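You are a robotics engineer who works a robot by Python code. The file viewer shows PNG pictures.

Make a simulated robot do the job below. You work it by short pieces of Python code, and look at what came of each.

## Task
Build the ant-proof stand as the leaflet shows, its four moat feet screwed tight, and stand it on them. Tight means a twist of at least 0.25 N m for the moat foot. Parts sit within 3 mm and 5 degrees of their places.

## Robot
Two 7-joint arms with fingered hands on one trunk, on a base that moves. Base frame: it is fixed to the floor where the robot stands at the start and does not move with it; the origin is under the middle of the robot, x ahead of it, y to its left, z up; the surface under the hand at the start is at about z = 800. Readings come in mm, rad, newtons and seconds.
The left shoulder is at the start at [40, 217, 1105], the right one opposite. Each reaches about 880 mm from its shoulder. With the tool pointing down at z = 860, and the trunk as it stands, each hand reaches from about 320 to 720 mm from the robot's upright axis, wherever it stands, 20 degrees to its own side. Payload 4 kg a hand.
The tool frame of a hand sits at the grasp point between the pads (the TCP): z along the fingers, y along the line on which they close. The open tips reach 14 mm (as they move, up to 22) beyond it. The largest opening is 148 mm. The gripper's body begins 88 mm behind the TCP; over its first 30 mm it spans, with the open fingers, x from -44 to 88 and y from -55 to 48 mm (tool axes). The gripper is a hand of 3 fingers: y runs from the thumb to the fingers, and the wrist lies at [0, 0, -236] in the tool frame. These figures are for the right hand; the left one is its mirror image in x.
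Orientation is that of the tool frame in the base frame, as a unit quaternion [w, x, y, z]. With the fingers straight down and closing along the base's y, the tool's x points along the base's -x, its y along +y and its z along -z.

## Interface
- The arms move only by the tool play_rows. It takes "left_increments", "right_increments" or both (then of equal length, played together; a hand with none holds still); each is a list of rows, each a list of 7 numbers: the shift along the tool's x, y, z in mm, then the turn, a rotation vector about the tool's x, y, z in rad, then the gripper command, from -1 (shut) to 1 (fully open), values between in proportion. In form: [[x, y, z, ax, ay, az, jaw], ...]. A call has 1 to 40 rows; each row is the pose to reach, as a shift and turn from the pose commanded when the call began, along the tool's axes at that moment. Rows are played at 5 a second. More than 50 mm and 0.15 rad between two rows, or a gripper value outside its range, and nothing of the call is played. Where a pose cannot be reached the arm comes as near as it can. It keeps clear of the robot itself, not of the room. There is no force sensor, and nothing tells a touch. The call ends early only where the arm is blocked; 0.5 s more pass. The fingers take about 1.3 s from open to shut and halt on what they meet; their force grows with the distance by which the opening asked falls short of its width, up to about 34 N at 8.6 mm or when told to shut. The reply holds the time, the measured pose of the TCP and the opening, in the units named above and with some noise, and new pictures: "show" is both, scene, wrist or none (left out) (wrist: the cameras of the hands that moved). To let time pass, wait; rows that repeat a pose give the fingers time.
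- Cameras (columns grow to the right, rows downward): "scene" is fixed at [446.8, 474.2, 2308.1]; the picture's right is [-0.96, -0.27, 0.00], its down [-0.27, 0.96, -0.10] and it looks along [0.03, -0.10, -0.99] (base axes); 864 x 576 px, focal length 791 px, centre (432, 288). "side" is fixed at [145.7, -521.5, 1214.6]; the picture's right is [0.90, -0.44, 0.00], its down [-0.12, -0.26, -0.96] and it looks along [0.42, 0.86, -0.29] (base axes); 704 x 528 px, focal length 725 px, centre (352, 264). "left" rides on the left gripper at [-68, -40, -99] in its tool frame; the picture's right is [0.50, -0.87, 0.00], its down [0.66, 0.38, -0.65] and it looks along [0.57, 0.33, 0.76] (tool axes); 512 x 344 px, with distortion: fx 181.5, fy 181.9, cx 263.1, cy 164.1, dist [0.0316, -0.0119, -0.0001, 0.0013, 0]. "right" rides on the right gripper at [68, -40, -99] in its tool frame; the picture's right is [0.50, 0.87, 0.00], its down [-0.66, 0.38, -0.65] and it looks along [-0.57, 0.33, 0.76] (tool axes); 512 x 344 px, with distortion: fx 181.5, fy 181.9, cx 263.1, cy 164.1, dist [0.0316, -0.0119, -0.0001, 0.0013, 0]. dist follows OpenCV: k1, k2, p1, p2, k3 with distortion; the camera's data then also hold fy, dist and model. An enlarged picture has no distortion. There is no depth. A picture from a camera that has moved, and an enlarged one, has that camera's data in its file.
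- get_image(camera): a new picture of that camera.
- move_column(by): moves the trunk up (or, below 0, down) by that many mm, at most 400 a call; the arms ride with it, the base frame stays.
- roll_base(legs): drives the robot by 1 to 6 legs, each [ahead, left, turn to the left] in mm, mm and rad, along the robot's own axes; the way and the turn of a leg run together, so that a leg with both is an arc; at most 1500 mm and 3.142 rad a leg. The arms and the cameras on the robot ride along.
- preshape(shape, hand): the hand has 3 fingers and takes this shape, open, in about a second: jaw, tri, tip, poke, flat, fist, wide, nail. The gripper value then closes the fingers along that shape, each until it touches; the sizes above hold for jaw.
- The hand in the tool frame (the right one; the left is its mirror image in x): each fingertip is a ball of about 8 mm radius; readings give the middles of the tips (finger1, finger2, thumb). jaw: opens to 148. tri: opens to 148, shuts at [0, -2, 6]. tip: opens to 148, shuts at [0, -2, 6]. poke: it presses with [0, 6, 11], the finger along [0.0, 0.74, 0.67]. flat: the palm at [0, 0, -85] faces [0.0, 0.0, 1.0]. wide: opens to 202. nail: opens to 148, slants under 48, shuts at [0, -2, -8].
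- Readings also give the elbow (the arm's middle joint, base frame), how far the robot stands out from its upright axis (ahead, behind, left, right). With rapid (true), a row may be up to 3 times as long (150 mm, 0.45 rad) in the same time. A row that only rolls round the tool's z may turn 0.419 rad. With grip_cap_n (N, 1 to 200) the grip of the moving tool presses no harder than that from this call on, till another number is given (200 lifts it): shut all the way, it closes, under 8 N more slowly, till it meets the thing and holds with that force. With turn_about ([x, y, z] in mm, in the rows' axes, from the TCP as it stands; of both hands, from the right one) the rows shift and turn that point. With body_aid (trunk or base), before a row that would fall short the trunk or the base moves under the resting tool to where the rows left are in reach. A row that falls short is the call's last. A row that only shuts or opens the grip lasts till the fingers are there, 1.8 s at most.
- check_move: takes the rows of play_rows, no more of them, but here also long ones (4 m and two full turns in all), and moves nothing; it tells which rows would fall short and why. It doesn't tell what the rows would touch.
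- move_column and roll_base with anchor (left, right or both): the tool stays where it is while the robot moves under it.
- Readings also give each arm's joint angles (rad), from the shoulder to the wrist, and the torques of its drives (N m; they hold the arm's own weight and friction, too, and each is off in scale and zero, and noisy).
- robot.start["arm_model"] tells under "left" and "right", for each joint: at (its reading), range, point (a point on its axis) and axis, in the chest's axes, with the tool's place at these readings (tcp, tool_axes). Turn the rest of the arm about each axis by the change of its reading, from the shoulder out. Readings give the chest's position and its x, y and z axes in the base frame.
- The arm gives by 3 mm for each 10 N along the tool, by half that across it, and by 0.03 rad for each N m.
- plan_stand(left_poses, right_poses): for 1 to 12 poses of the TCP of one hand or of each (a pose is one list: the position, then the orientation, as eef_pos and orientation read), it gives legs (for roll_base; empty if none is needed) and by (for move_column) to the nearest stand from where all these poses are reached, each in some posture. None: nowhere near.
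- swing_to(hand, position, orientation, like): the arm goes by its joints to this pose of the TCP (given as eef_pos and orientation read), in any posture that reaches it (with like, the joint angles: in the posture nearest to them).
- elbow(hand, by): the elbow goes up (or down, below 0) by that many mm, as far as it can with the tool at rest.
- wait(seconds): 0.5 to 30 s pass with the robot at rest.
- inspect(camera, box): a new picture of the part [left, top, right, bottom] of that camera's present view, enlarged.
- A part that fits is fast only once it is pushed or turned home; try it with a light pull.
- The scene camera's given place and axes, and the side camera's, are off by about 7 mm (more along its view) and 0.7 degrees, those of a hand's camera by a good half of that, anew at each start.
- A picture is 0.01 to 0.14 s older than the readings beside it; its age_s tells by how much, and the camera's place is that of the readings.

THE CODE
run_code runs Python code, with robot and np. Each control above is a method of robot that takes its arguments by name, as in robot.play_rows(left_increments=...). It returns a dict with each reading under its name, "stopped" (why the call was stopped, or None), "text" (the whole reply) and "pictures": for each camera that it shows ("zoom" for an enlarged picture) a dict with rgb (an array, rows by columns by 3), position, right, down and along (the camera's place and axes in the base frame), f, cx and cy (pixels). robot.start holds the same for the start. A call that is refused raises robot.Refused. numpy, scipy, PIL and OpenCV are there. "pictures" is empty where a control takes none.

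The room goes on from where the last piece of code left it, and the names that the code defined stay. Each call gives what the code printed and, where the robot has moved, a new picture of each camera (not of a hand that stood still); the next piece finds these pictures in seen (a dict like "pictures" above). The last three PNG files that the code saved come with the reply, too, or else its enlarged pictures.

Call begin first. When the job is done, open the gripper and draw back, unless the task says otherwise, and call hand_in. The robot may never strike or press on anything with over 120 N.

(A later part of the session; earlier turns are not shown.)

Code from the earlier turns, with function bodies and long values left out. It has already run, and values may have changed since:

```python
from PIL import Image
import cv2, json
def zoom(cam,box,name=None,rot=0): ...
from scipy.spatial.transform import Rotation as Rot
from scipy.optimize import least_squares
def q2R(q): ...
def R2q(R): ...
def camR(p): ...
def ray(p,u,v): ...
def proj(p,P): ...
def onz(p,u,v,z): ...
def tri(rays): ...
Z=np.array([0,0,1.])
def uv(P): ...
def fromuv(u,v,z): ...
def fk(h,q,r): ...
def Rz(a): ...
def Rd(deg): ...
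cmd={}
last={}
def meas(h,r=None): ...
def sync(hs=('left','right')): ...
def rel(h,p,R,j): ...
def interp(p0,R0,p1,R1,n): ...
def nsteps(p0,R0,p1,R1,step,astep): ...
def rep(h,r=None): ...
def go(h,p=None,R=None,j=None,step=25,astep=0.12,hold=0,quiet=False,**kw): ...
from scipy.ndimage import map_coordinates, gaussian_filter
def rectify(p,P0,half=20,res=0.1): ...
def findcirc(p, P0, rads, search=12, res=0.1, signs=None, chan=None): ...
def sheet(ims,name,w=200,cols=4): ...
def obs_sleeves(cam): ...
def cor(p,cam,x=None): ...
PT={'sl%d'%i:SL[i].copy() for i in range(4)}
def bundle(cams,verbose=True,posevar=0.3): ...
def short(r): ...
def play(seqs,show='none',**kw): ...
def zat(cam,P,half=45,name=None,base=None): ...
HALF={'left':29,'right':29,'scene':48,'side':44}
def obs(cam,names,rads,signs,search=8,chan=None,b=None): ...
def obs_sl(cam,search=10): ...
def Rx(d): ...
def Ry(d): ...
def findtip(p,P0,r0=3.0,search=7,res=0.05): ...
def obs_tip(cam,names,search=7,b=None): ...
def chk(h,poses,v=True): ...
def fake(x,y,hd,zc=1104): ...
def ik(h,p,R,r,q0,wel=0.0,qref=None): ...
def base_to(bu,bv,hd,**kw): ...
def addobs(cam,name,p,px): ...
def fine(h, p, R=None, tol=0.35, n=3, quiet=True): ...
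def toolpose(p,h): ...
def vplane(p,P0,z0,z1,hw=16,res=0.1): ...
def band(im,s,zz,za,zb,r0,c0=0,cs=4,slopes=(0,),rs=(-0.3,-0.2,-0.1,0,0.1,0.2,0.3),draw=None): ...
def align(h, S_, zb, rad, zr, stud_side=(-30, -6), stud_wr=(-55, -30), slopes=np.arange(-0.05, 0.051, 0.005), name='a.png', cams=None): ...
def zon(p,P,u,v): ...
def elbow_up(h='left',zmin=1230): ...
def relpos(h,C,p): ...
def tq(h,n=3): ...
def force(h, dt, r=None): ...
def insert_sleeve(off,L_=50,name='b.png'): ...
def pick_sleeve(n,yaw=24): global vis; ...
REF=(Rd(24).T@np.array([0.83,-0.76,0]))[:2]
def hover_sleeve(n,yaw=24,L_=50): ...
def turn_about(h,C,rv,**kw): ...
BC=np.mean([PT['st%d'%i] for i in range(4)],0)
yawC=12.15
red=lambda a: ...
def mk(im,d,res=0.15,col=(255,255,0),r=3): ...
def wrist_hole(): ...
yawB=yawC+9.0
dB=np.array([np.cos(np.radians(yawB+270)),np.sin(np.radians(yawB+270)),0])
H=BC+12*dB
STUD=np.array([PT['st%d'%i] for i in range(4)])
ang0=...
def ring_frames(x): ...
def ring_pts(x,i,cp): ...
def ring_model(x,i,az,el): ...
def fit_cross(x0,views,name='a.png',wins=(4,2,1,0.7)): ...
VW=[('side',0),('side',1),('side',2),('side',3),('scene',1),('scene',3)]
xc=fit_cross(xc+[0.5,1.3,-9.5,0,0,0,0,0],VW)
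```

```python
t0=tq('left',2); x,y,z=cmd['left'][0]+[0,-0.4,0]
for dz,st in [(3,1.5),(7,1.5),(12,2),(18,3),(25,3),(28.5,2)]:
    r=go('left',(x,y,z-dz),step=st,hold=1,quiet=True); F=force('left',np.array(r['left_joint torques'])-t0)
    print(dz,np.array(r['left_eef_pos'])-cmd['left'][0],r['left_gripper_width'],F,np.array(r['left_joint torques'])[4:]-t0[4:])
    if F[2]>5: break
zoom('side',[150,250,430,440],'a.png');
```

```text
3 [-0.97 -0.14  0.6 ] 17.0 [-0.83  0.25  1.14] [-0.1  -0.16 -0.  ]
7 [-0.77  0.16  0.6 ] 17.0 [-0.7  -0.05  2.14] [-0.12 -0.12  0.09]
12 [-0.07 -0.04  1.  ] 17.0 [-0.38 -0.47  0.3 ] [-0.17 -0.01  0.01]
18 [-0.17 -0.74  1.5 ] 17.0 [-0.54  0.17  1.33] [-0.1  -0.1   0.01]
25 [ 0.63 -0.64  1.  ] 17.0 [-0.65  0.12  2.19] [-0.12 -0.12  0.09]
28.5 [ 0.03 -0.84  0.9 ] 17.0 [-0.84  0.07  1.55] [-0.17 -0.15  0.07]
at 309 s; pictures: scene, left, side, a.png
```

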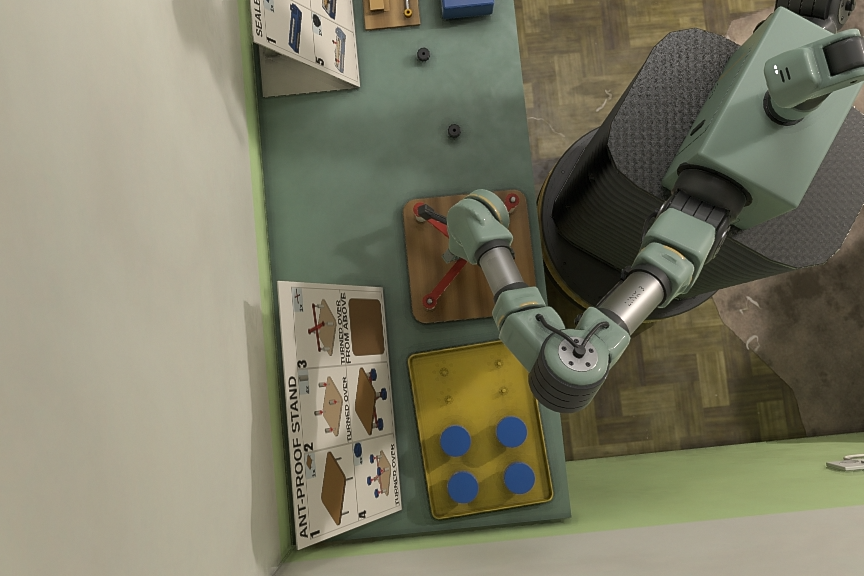

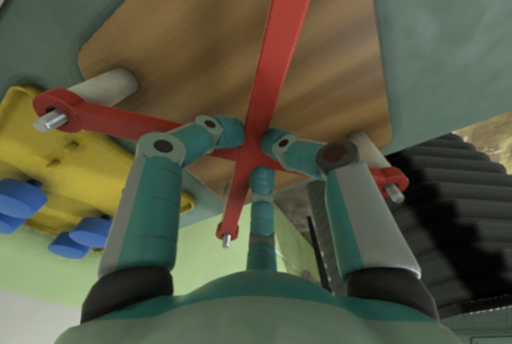

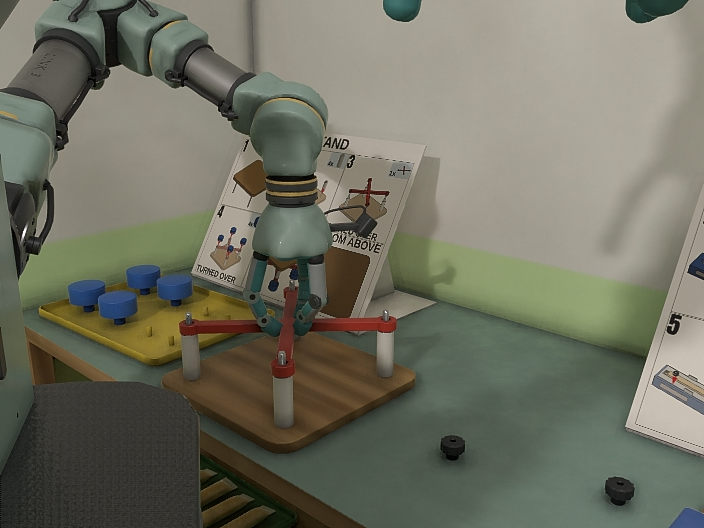

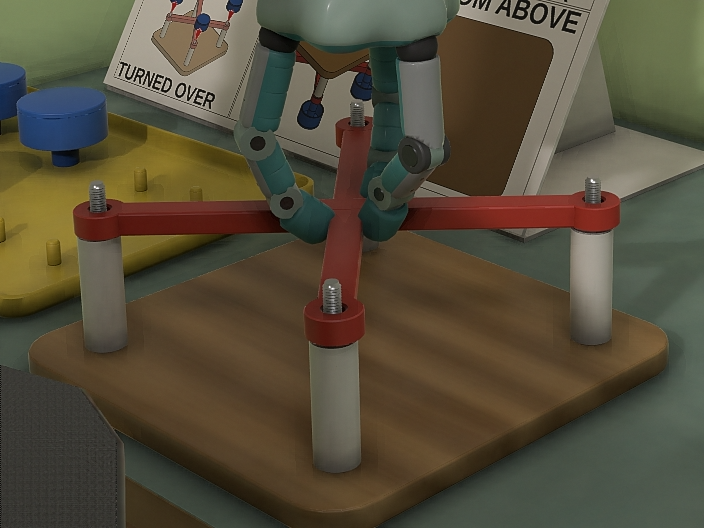

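```python
go('left',(x,y,z-30),step=1,hold=1,quiet=True)
go('left',j=-0.2,hold=2,quiet=True)
go('left',(x,y,980),step=20,quiet=True)
go('left',(380,400,1010),Rd(24),quiet=True)
xc=fit_cross(xc+[0,-0.4,-30,2,4,0,0,0],[('side',0),('side',1),('side',2),('side',3),('scene',1),('scene',2),('scene',3)])
pf=zoom('side',[55,250,205,350],'b.png'); pg=zoom('scene',[410,400,554,520],'c.png')
```

```text
x [439.7  259.46 885.12   3.     0.01   1.46  12.78   5.14] med 0.1297330971259441
 ring 0 minus stud [  0.48   0.58 -26.02]
 ring 1 minus stud [  0.06   0.68 -25.86]
 ring 2 minus stud [  0.53   0.85 -25.76]
 ring 3 minus stud [  0.35   0.82 -25.73]
at 315 s; pictures: scene, left, side, a.png, b.png, c.png
```

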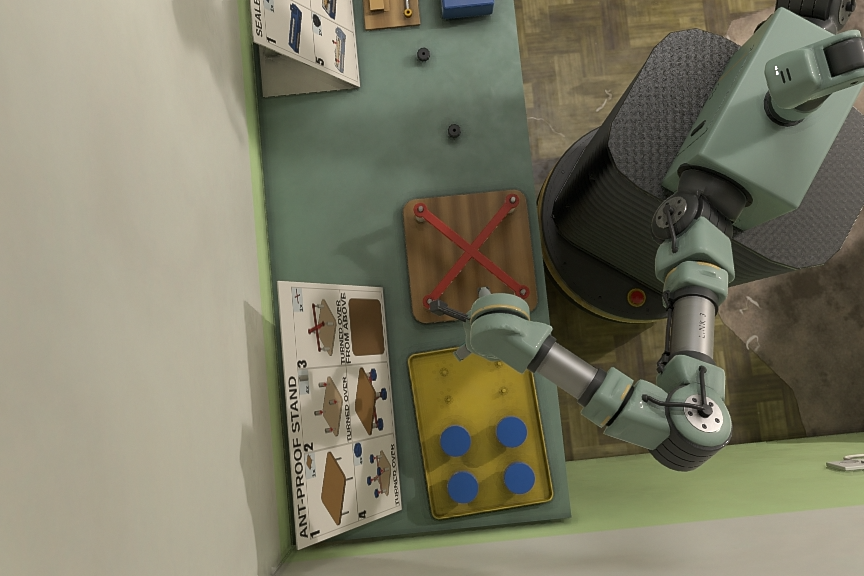

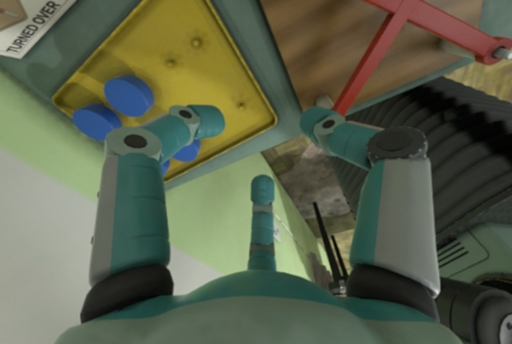

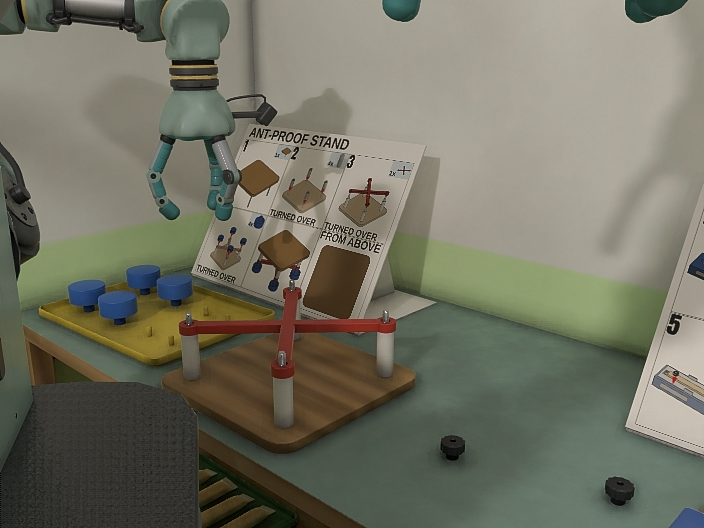

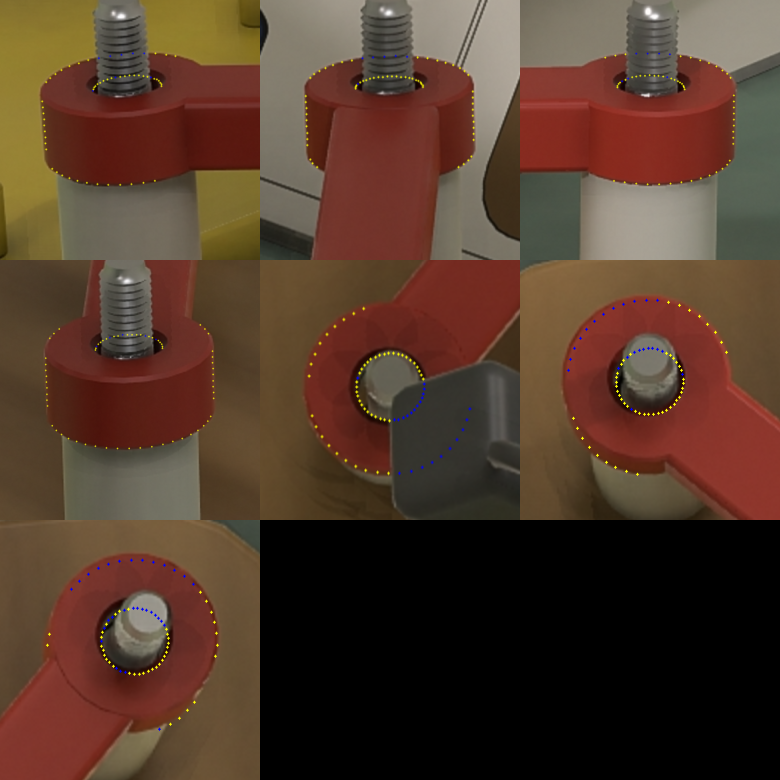

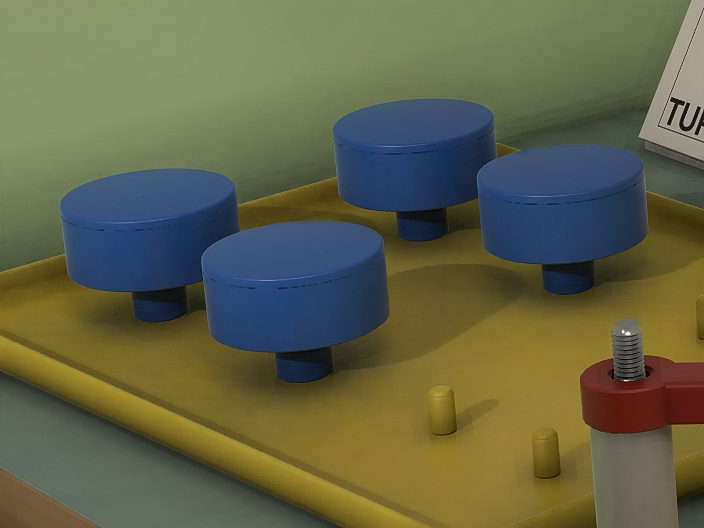

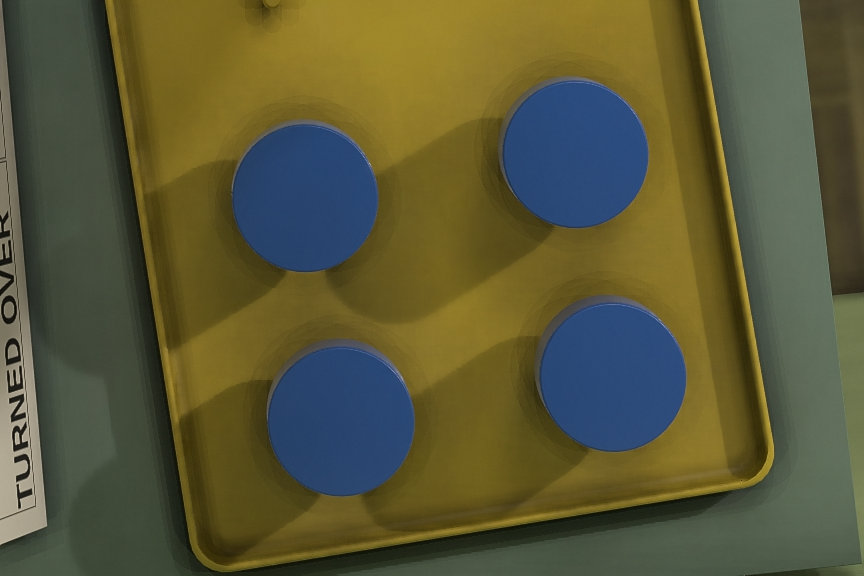

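```python
pfc,pgc=cor(pf,'side'),cor(pg,'scene')
for n,a,b,c in [('f0',(305.5,198),(560.5,170.5),(568,286)),('f1',(576,154),(293,250.5),(305,373.5)),('f2',(341.5,421.5),(413.5,122),(422.5,234)),('f3',(613,377.5),(148,195.5),(160.5,313))]:
    P,e=tri([ray(pgc,*a),ray(pfc,*b)]); PT[n]=P; print(n,P,uv(P),e,'stem bottom',zon(pfc,P,*c))
P=PT['f1']; im,s,zz,e=vplane(pfc,P,790,860,hw=35); print(band(im,s,zz,822,838,28,rs=np.arange(-1.5,1.5,0.1)),band(im,s,zz,803,808,8.5,rs=np.arange(-1.5,1.5,0.1)))
Image.fromarray(im).save('a.png')
for n in ['f0','f1','f2','f3']:
    chk('left',[((*PT[n][:2],960),Rd(24)),((*PT[n][:2],835),Rd(24))])
for i in range(4): chk('left',[((*STUD[i][:2],960),Rd(24)),((*STUD[i][:2],915),Rd(24))])
```

```text
f0 [374.46 601.9  846.34] [560.02 434.6  846.34] [0.03, 0.03] stem bottom 804.1367248887229
f1 [279.01 558.14 846.22] [455.32 426.68 846.22] [0.06, 0.06] stem bottom 803.8916676559595
f2 [339.11 679.01 846.79] [553.62 519.19 846.79] [0.01, 0.01] stem bottom 804.2619555218328
f3 [243.72 635.54 846.44] [449.08 511.5  846.44] [0.12, 0.12] stem bottom 804.3572552210038
(np.float64(-0.2000000000000135), 0, np.float64(28.0), 830.0) (np.float64(-0.10000000000001386), 0, np.float64(8.700000000000001), 805.5)
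[374.46 601.9  835.  ] every row is in reach
[279.01 558.14 835.  ] every row is in reach
[339.11 679.01 835.  ] every row is in reach
[243.72 635.54 835.  ] every row is in reach
[329.24 307.38 915.  ] every row is in reach
[488.13 368.77 915.  ] every row is in reach
[549.15 210.12 915.  ] every row is in reach
[390.86 148.66 915.  ] every row is in reach
at 315 s; pictures: scene, side, a.png
```

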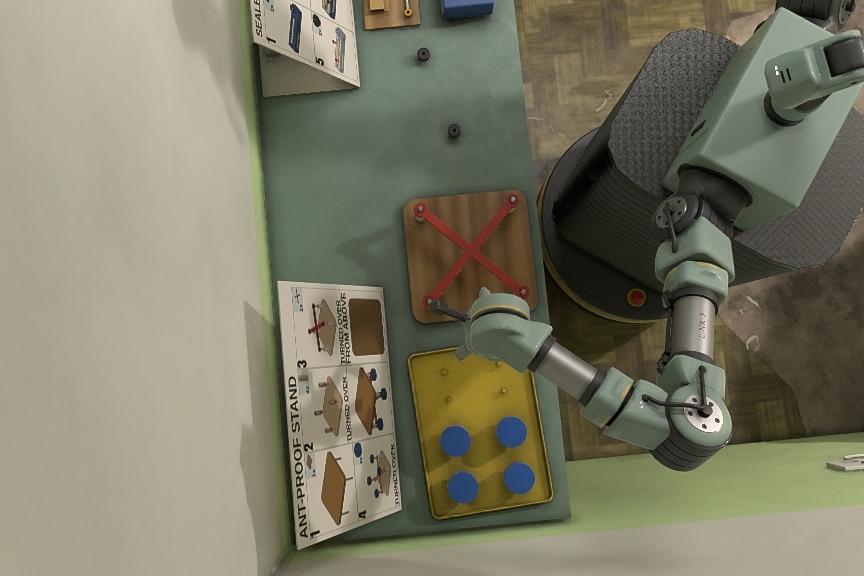

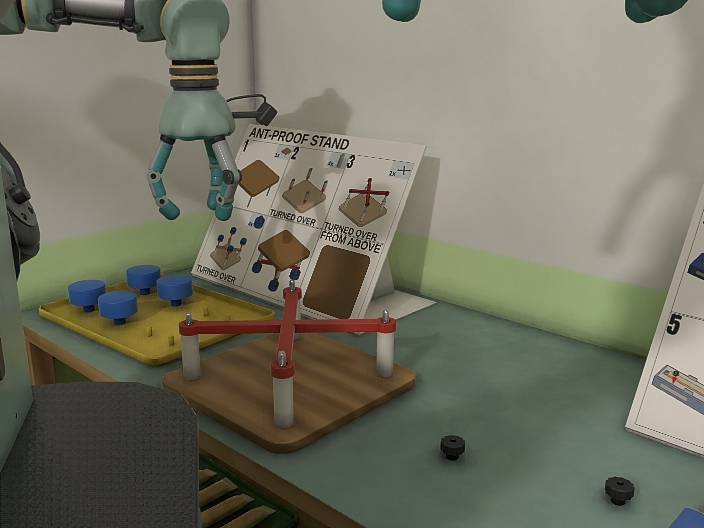

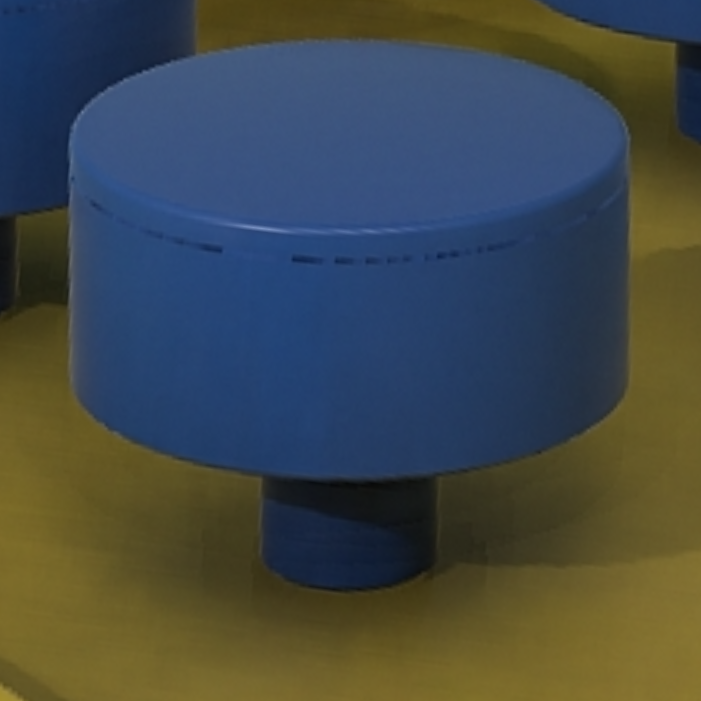

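```python
def blue(a): return np.clip(((a[...,2]-a[...,1])/(a[...,2]+a[...,1]+8)-0.06)/0.12,0,1)*np.clip(((a[...,2]-a[...,0])/(a[...,2]+a[...,0]+8)-0.08)/0.15,0,1)
def foot_model(x,az,el):
    R=Rot.from_rotvec([x[3]/1000,x[4]/1000,0]).as_matrix(); P=[];T=[];Cn=[]
    for a in np.radians(np.arange(0,360,4)):
        u=np.array([np.cos(a),np.sin(a),0]); t=np.array([-np.sin(a),np.cos(a),0]); near=np.cos(a-az)
        if near<-0.15: P.append(u*27.6-Z*0.4);T.append(t);Cn.append(12)
        elif near>0.15 and (abs(np.sin(a-az))*28>10 or el>0.7): P.append(u*27.8-Z*23.8);T.append(t);Cn.append(12)
        if near>0.15 and el<0.6 and int(round(np.degrees(a)))%8==0: P.append(u*8.5-Z*41.9);T.append(t);Cn.append(36)
    if el<0.6:
        for sg in (-1,1):
            u=np.array([np.cos(az+sg*np.pi/2),np.sin(az+sg*np.pi/2),0])
            for z_ in range(2,23): P.append(u*28-Z*z_);T.append(Z);Cn.append(12)
            for z_ in np.arange(24+28*np.tan(el)+1,41.5,0.5): P.append(u*8.7-Z*z_);T.append(Z);Cn.append(36)
    return x[:3]+np.array(P)@R.T,np.array(T)@R.T,x[:3]-np.outer(Cn,R[:,2])
def fit_foot(x0,cams,prior=(1.5,1.5,5,50,50),name='a.png',wins=(5,2.5,1.2,0.7),v=True):
    x0=np.array(x0,float); x=x0.copy(); data=[]
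    for cam in cams:
        p=cor(zat(cam,x[:3]-18*Z,half={'left':55}.get(cam,HALF[cam])),cam); c=p['position']-x[:3]
        data.append((p,gaussian_filter(blue(p['rgb'].astype(float)),0.8),np.arctan2(c[1],c[0]),np.arctan2(c[2],np.hypot(c[0],c[1])),p['rgb'].astype(float)))
    for w in wins:
        M=[]
        for p,bl,az,el,a in data:
            P,T_,Cn=foot_model(x,az,el); q=proj(p,P); t=proj(p,P+0.1*T_)-q; t/=np.linalg.norm(t,axis=1)[:,None]; n=np.stack([-t[:,1],t[:,0]],1)
            n*=np.sign(((q-proj(p,Cn))*n).sum(1))[:,None]
            s=p['f']/((x[:3]-p['position'])@p['along']); d=np.arange(-w*s,w*s,0.25)
            g=-np.gradient(map_coordinates(bl,[q[:,1,None]+n[:,1,None]*d,q[:,0,None]+n[:,0,None]*d],order=1),axis=1)
            k=g.argmax(1); ok=(g.max(1)>0.03)&(k>0)&(k<len(d)-1); e=q+n*d[k][:,None]
            M.append((p,az,el,ok,e,n,s))
        def f(y): return np.concatenate([((proj(p,foot_model(y,az,el)[0])-e)*n).sum(1)[ok]/s for p,az,el,ok,e,n,s in M]+[(y-x0)/np.array(prior)*0.6])
        o=least_squares(f,x,loss='cauchy',f_scale=0.2*w,x_scale=[1,1,1,30,30]); x=o.x
    if name:
        ims=[]
        for p,az,el,ok,e,n,s in M:
            im=cv2.resize(p['rgb'],None,fx=2,fy=2); q=proj(p,foot_model(x,az,el)[0])
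            for a,k in zip(q,ok): cv2.circle(im,(int(round(2*a[0]+0.5)),int(round(2*a[1]+0.5))),1,(255,255,0) if k else (255,0,0),-1)
            c=2*proj(p,x[:3]-25*Z); hw=int(2*s*45); ims.append(cv2.getRectSubPix(im,(2*hw,2*hw),(float(c[0]),float(c[1]))))
        sheet(ims,name,w=520,cols=len(ims))
    if v: print('foot',x,'med %.2f'%np.median(np.abs(o.fun)),'n',[int(m[3].sum()) for m in M])
    return x
def foot_in_wrist(P,search=6):
    p=zat('left',P,half=62); pc_=cor(p,'left')
    C,rs,e_,im=findcirc(pc_,P,[27.7],search,res=0.15,signs=[-1],chan=lambda a:200*blue(a)+a[...,2]*0.5)
    pt,R=toolpose(p,'left'); return C,R.T@(C-pt),rs[0],e_,im
P=PT['f0']; elbow_up(zmin=1200)
go('left',(P[0],P[1],960),Rd(24),j=0.1,quiet=True)
go('left',(P[0],P[1],875),hold=2)
C,d,r_,e_,im=foot_in_wrist(P); print(C-P,d,r_,e_); Image.fromarray(im).save('b.png')
xf=fit_foot([*P,0,0],['side'])
```

```text
left t 318.4 p [373.8 602.6 875.8] err [-0.66  0.7   0.8 ] rot(mrad,base) [-0.42  1.96 -4.09] w 80.9 
   q [0.651, 2.04, -1.072, 1.489, -1.59, 1.496, -1.855] tq [1.25, 14.29, 4.43, -1.87, 0.12, -0.17, 0.14] elb uv [ 285.77  429.53 1185.1 ]
[1.69 1.51 0.  ] [-1.07 -1.03 27.99] 27.71955206148812 0.10574058716818868
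foot [374.64 601.87 846.69  13.22  -5.57] med 0.12 n [103]
at 318 s; pictures: scene, left, side, b.png, a.png
```

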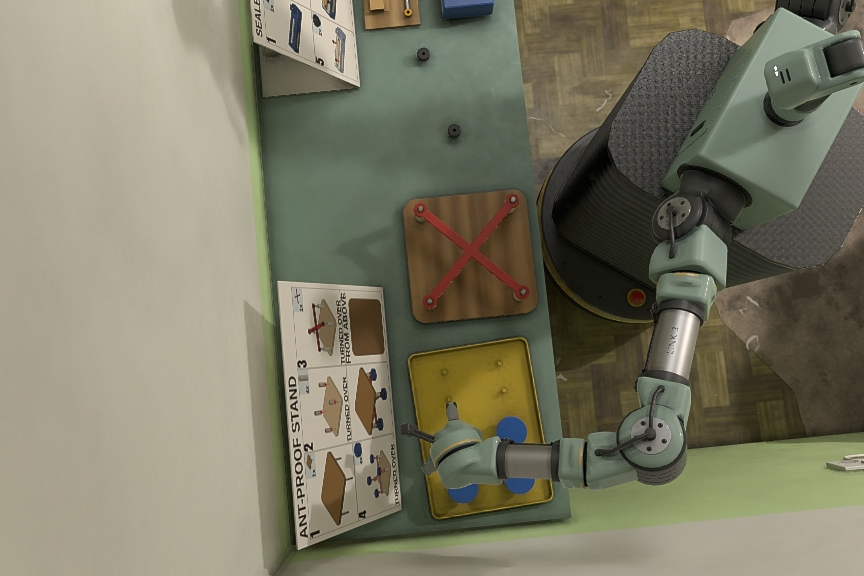

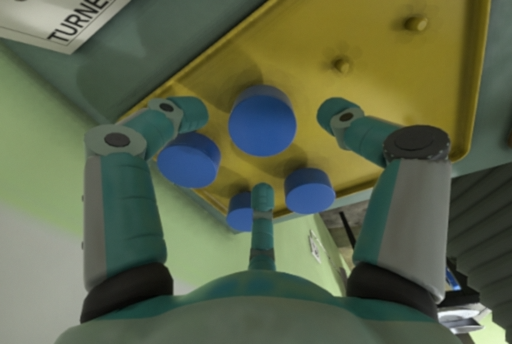

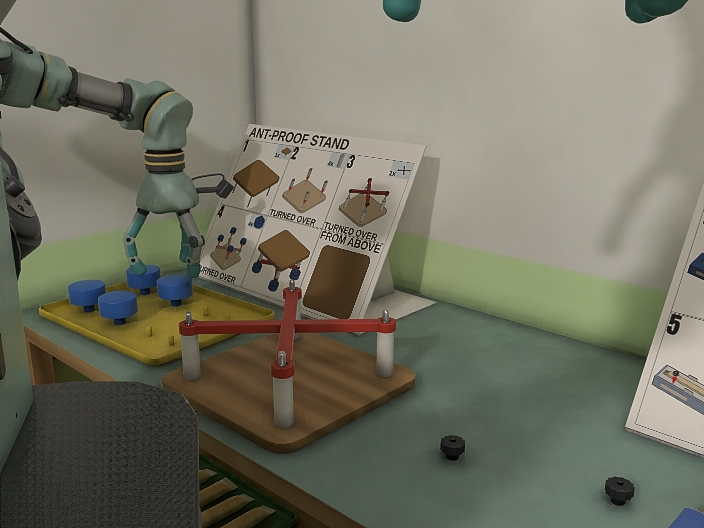

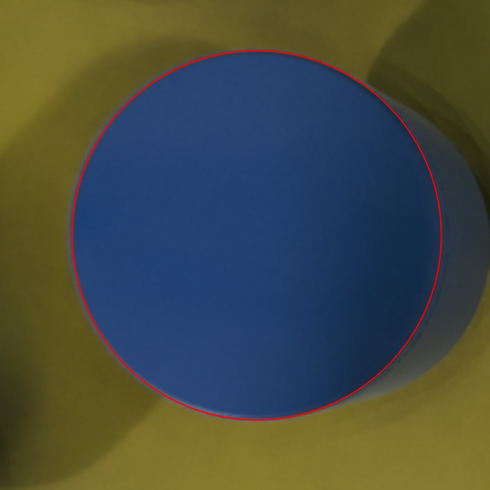

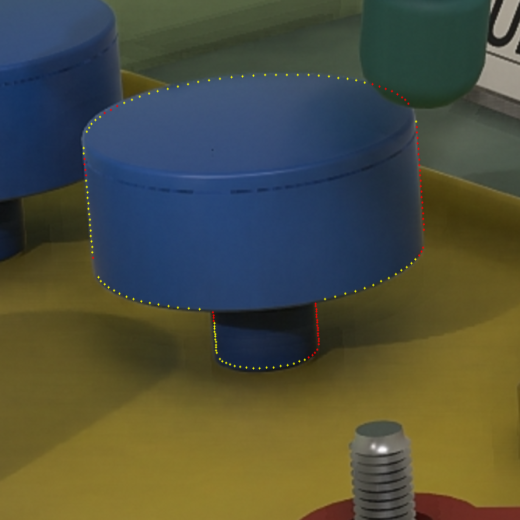

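```python
def blue(a): return np.clip((a[...,2]-a[...,1])/(a[...,2]+a[...,1]+8),-0.4,0.2)/0.3
print(REF)
def grip_foot(P,d):
    dd=cmd['left'][1]@np.array([d[0]-REF[0],d[1]-REF[1],0])
    go('left',cmd['left'][0]*[1,1,0]+dd*[1,1,0]+[0,0,839],step=10,hold=1,quiet=True)
    go('left',j=-0.1,hold=1,quiet=True)
    t0=tq('left',1)
    r=go('left',j=-1,hold=2,grip_cap_n=20,quiet=True); print(r['left_gripper_width'],r['left_fingertips'],force('left',np.array(r['left_joint torques'])-t0))
    for i in range(4):
        r=go('left',cmd['left'][0]+[0,0,5],step=2.5,quiet=True)
        print(r['left_gripper_width'],r['left_fingertips'],force('left',np.array(r['left_joint torques'])-t0))
    return fit_foot([*(cmd['left'][0]+[0,0,8]),0,0],['side'])
xf=grip_foot(P,d); print(xf[:3]-cmd['left'][0])
```

```text
[-0.45 -1.03]
51.7 [[-28.9, 17.0, 4.3], [26.9, 16.0, 5.2], [-0.1, -33.7, 5.4]] [-0.5  -0.06  0.47]
51.5 [[-28.9, 17.0, 4.3], [26.9, 16.0, 5.2], [-0.1, -33.7, 5.4]] [-0.31 -0.02 -0.98]
51.5 [[-28.9, 17.0, 4.3], [26.9, 16.0, 5.2], [-0.1, -33.7, 5.4]] [ 0.25  0.02 -0.63]
52.1 [[-29.1, 16.3, 5.0], [26.9, 16.0, 5.2], [-0.1, -33.7, 5.4]] [ 0.4   0.13 -1.14]
52.1 [[-29.1, 16.3, 5.0], [26.9, 16.0, 5.2], [-0.1, -33.7, 5.4]] [ 0.06  0.32 -0.31]
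foot [372.84 585.49 871.44  29.32  13.87] med 0.08 n [104]
[ -2.18 -16.65  12.44]
at 326 s; pictures: scene, left, side, a.png
```

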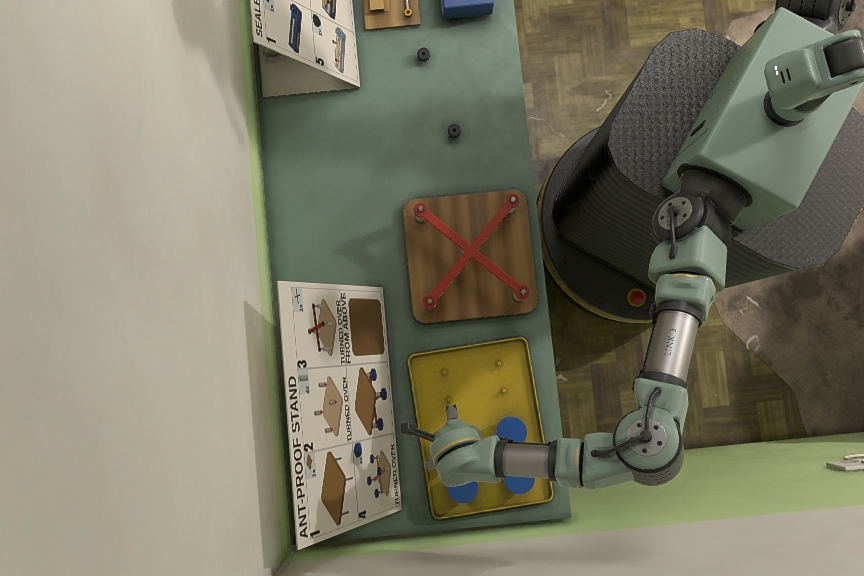

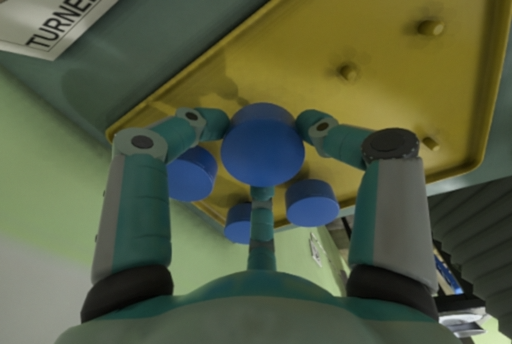

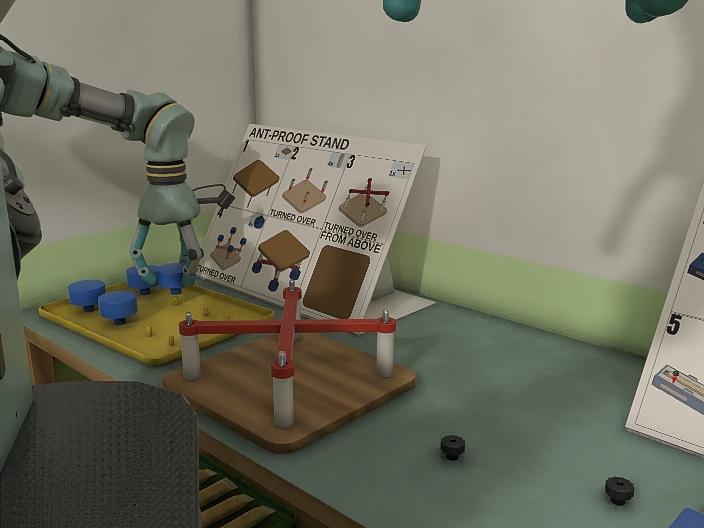

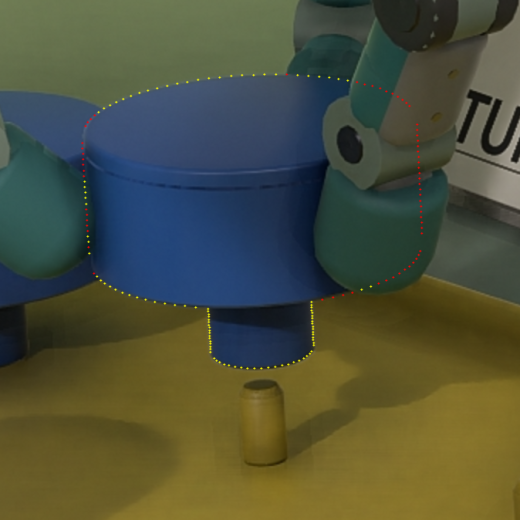

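```python
def fit_foot(x0,cams=('side',),name='a.png',wins=(5,2.5,1.2,0.7),v=True):
    x0=np.array(x0,float); x=x0.copy(); data=[]
    for cam in cams:
        p=cor(zat(cam,x[:3]-18*Z,half={'left':55}.get(cam,HALF[cam])),cam); c=p['position']-x[:3]
        data.append((p,gaussian_filter(blue(p['rgb'].astype(float)),0.8),np.arctan2(c[1],c[0]),np.arctan2(c[2],np.hypot(c[0],c[1]))))
    az=data[0][2]; ed=np.array([np.cos(az),np.sin(az),0]); wd=50 if len(cams)==1 else 0
    for w in wins:
        M=[]
        for p,bl,az,el in data:
            P,T_,Cn=foot_model(x,az,el); q=proj(p,P); t=proj(p,P+0.1*T_)-q; t/=np.linalg.norm(t,axis=1)[:,None]; n=np.stack([-t[:,1],t[:,0]],1)
            n*=np.sign(((q-proj(p,Cn))*n).sum(1))[:,None]
            s=p['f']/((x[:3]-p['position'])@p['along']); d=np.arange(-w*s,w*s,0.25)
            g=-np.gradient(map_coordinates(bl,[q[:,1,None]+n[:,1,None]*d,q[:,0,None]+n[:,0,None]*d],order=1),axis=1)
            k=g.argmax(1); ok=(g.max(1)>0.03)&(k>0)&(k<len(d)-1); e=q+n*d[k][:,None]
            M.append((p,az,el,ok,e,n,s))
        def f(y): return np.concatenate([((proj(p,foot_model(y,az,el)[0])-e)*n).sum(1)[ok]/s for p,az,el,ok,e,n,s in M]+[np.full(40,(y-x0)[:3]@ed*wd/20),(y-x0)[3:]/200])
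        o=least_squares(f,x,loss='cauchy',f_scale=0.2*w,x_scale=[1,1,1,30,30]); x=o.x
    if name:
        ims=[]
        for p,az,el,ok,e,n,s in M:
            im=cv2.resize(p['rgb'],None,fx=2,fy=2); q=proj(p,foot_model(x,az,el)[0])
            for a,k in zip(q,ok): cv2.circle(im,(int(round(2*a[0]+0.5)),int(round(2*a[1]+0.5))),1,(255,255,0) if k else (255,0,0),-1)
            c=2*proj(p,x[:3]-25*Z); hw=int(2*s*45); ims.append(cv2.getRectSubPix(im,(2*hw,2*hw),(float(c[0]),float(c[1]))))
        sheet(ims,name,w=520,cols=len(ims))
    if v: print('foot',x,'med %.2f'%np.median(np.abs(o.fun)),'n',[int(m[3].sum()) for m in M])
    return x
S_=STUD[1]
go('left',cmd['left'][0]*[1,1,0]+[0,0,985],quiet=True)
go('left',(S_[0],S_[1],985),quiet=True)
go('left',(S_[0],S_[1],975),hold=2)
for n in ['f1','f3']: fit_foot([*PT[n],0,0],name=None)
xf=fit_foot([*(cmd['left'][0]+[0,0,7.5]),0,0]); print(xf[:3]-cmd['left'][0])
C,d,r_,e_,im=foot_in_wrist(np.array([S_[0],S_[1],xf[2]])); print(C,d,r_,e_)
p=cor(zat('left',S_,half=29,name='c.png'),'left'); Cs,rs,e_,im2=findtip(p,S_,search=4); print(Cs,rs,e_,'foot-stud',C-Cs)
sheet([im,im2],'b.png',w=350,cols=2)
```

```text
left t 331.6 p [486.1 368.8 975.4] err [-2.03  0.03  0.4 ] rot(mrad,base) [-0.42  1.96 -4.09] w 52.0 
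   q [-0.026, 2.072, -0.016, 1.791, -1.614, 1.709, -1.241] tq [7.8, 13.83, 4.44, -2.35, 0.07, -0.1, 0.11] elb uv [ 363.26  356.84 1239.5 ]
foot [278.87 558.16 846.52  34.05   0.17] med 0.07 n [145]
foot [243.53 635.55 846.77  27.45 -10.09] med 0.08 n [139]
foot [488.07 368.79 982.27  36.24  -4.25] med 0.03 n [88]
[-0.06  0.02  7.27]
code8:12: RuntimeWarning: invalid value encountered in log
  g=gaussian_filter(np.log(g+10),0.25/res); gy,gx=np.gradient(g)
numpy/_core/fromnumeric.py:3860: RuntimeWarning: Mean of empty slice.
  return _methods._mean(a, axis=axis, dtype=dtype,
numpy/_core/_methods.py:144: RuntimeWarning: invalid value encountered in scalar divide
  ret = ret.dtype.type(ret / rcount)
[482.13 374.77 982.27] [ 2.11  8.73 -6.07] 27.7 nan
[491.96 366.12 899.31] [np.float64(2.832651478253822)] 0.16377850921841636 foot-stud [-9.83  8.65 82.97]
at 332 s; pictures: scene, left, side, a.png, c.png, b.png
```

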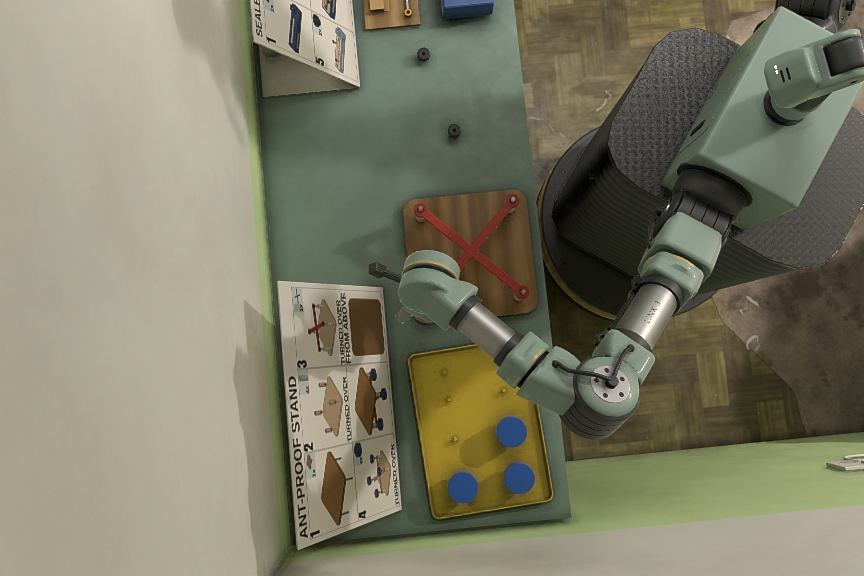

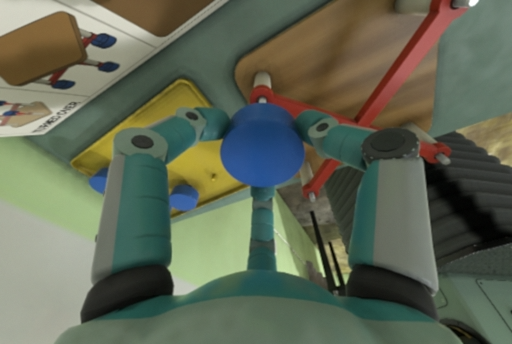

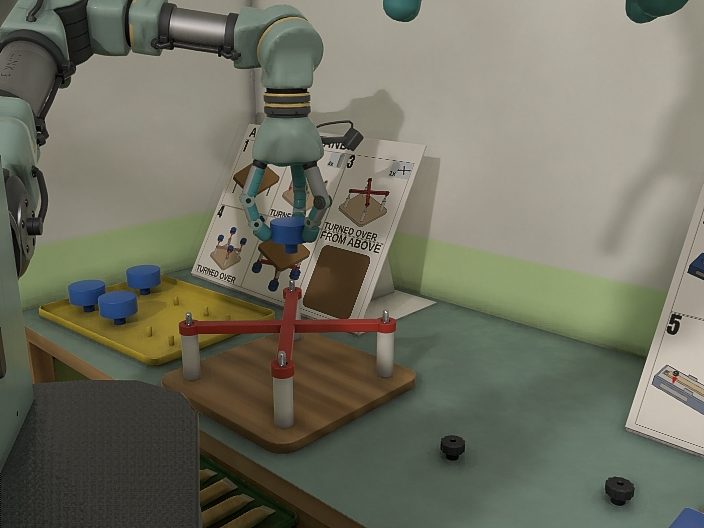

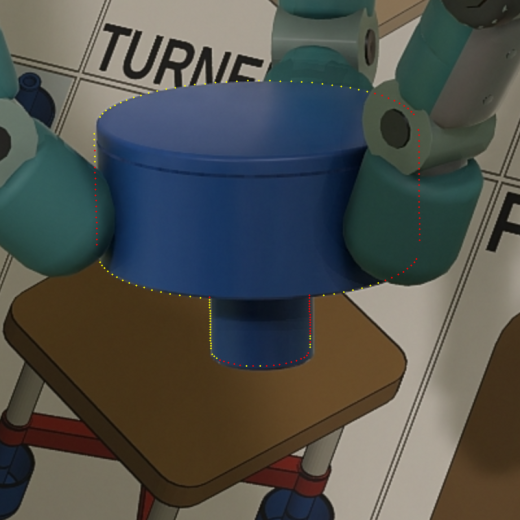

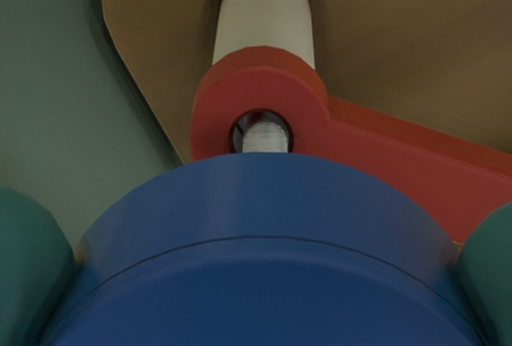

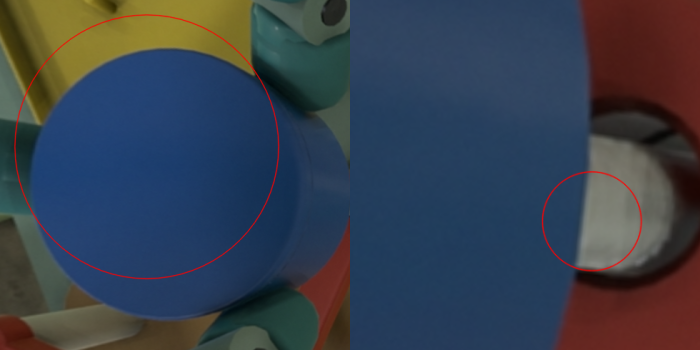

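```python
def foot_in_wrist(P,search=6):
    p=zat('left',P,half=62); pc_=cor(p,'left')
    C,rs,e_,im=findcirc(pc_,P,[27.8],search,res=0.15,signs=[-1],chan=lambda a:30*np.exp(blue(a)))
    pt,R=toolpose(p,'left'); return C,R.T@(C-pt),rs[0],e_,im
def align_foot(S_,ztop,wrist=True):
    A=[];b=[];ims=[]
    p=cor(zat('side',np.array([S_[0],S_[1],(S_[2]+ztop-42)/2]),half=44),'side')
    im,s,zz,e=vplane(p,S_,S_[2]-20,ztop-20); d=im.copy()
    c1,_,r1,_=band(im,s,zz,S_[2]-11,S_[2]-3,4.0,draw=d); c2,_,r2,_=band(im,s,zz,ztop-41,ztop-35.5,8.7,draw=d)
    print('side stud %.2f (r %.1f) stem %.2f (r %.1f)'%(c1,r1,c2,r2)); A.append(e[:2]); b.append(c2-c1); ims.append(d)
    if wrist:
        C,d_,r_,e_,imf=foot_in_wrist(np.array([S_[0],S_[1],ztop]))
        p=cor(zat('left',S_-8*Z,half=29),'left'); im,s,zz,e=vplane(p,S_,S_[2]-40,S_[2]+10); d=im.copy()
        c1,_,r1,_=band(im,s,zz,S_[2]-13,S_[2]-6,4.0,draw=d); c2=(C-S_)@e
        print('wrist stud %.2f (r %.1f) foot %.2f (r %.1f) in tool'%(c1,r1,c2,r_),d_); A.append(e[:2]); b.append(c2-c1); ims+=[d,imf]
    off=np.linalg.lstsq(np.array(A),np.array(b),rcond=None)[0]; print('offset',off)
    sheet(ims,'a.png',w=260,cols=len(ims)); return np.array([*off,0])
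go('left',cmd['left'][0]+[0,0,5],hold=2,quiet=True)
off=align_foot(S_,cmd['left'][0][2]+7.3)
```

```text
side stud -0.30 (r 3.8) stem -0.10 (r 8.9)
wrist stud 0.40 (r 4.1) foot -0.46 (r 28.2) in tool [ 0.34 -0.95 -7.34]
offset [-0.11 -0.85]
at 332 s; pictures: scene, left, side, a.png
```

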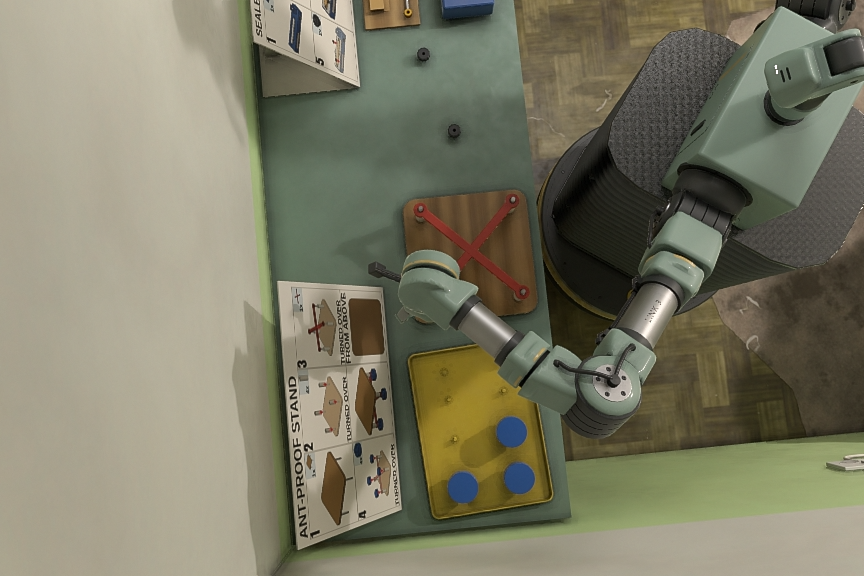

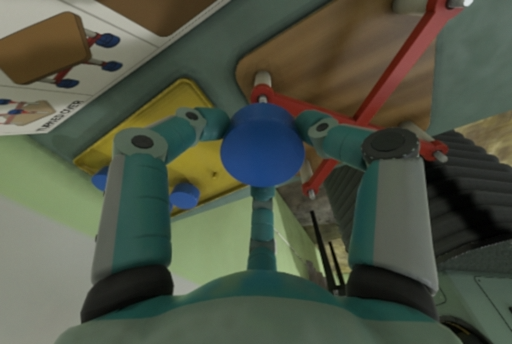

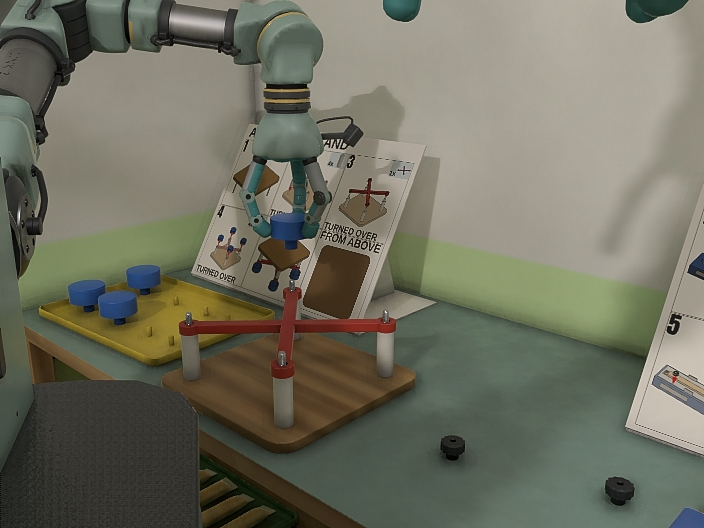

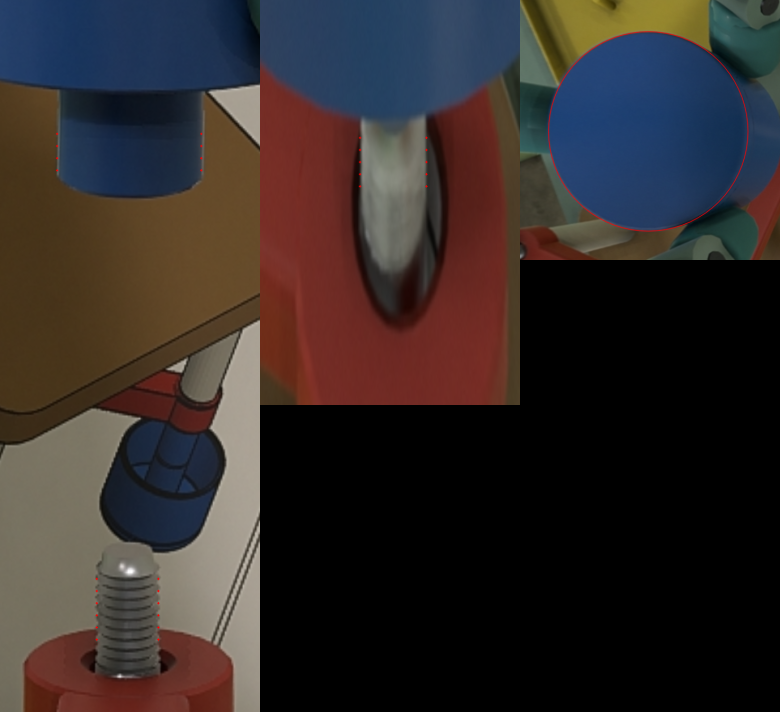

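```python
x,y,_=cmd['left'][0]-off
go('left',(x,y,940),step=10,hold=2)
off=align_foot(S_,cmd['left'][0][2]+7.3,wrist=False)
x,y,_=cmd['left'][0]-off*0.7
t0=tq('left',3)
for zz in [935,933,931,929.5,928,926.5,925]:
    r=go('left',(x,y,zz),step=2,hold=1,quiet=True); t1=tq('left',2); F=force('left',t1-t0)
    print(zz,np.array(last['r']['left_eef_pos'])-cmd['left'][0],F,last['r']['left_fingertips'])
    if F[2]>5: break
xf=fit_foot([S_[0],S_[1],zz+8,0,0],name='b.png')
```

```text
left t 333.8 p [488.3 369.8 940.3] err [0.06 0.18 0.3 ] rot(mrad,base) [-0.42  1.96 -4.09] w 51.9 
   q [-0.058, 2.019, -0.035, 1.826, -1.651, 1.641, -1.18] tq [7.36, 13.74, 4.92, -1.83, 0.01, -0.2, 0.15] elb uv [ 373.73  357.76 1222.  ]
side stud -0.30 (r 3.8) stem 1.20 (r 9.0)
offset [ 1.4  -0.53]
935 [-0.36 -2.1  -0.9 ] [ 0.12 -0.09  0.02] [[-29.2, 16.2, 5.6], [27.1, 16.2, 5.3], [-0.1, -33.7, 5.4]]
933 [ 1.14 -0.1   0.2 ] [-0.09 -0.28 -0.1 ] [[-28.4, 16.6, 4.8], [27.5, 15.6, 6.6], [-0.1, -33.7, 5.4]]
931 [0.54 0.3  0.5 ] [-1.05 -0.73  0.55] [[-27.7, 16.8, 4.8], [27.5, 15.6, 6.6], [-0.1, -33.7, 5.4]]
929.5 [-0.06 -1.    0.6 ] [ 0.29 -0.59  0.38] [[-29.1, 16.8, 5.2], [27.2, 16.3, 5.8], [-0.1, -33.7, 5.4]]
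928 [ 0.94 -1.1   0.4 ] [-0.03 -0.12  0.4 ] [[-28.2, 17.2, 5.5], [28.2, 16.2, 6.1], [-0.1, -33.7, 5.4]]
926.5 [ 0.74 -0.8  -0.3 ] [-0.86  0.11 -0.2 ] [[-28.3, 15.8, 5.7], [27.4, 15.2, 5.4], [-0.1, -33.7, 5.4]]
925 [-0.26 -1.5   0.3 ] [-0.02 -0.27  0.23] [[-28.3, 15.8, 5.7], [27.2, 16.6, 6.5], [-0.1, -33.7, 5.4]]
foot [487.94 368.84 932.82  30.11 -12.59] med 0.04 n [95]
at 348 s; pictures: scene, left, side, a.png, b.png
```

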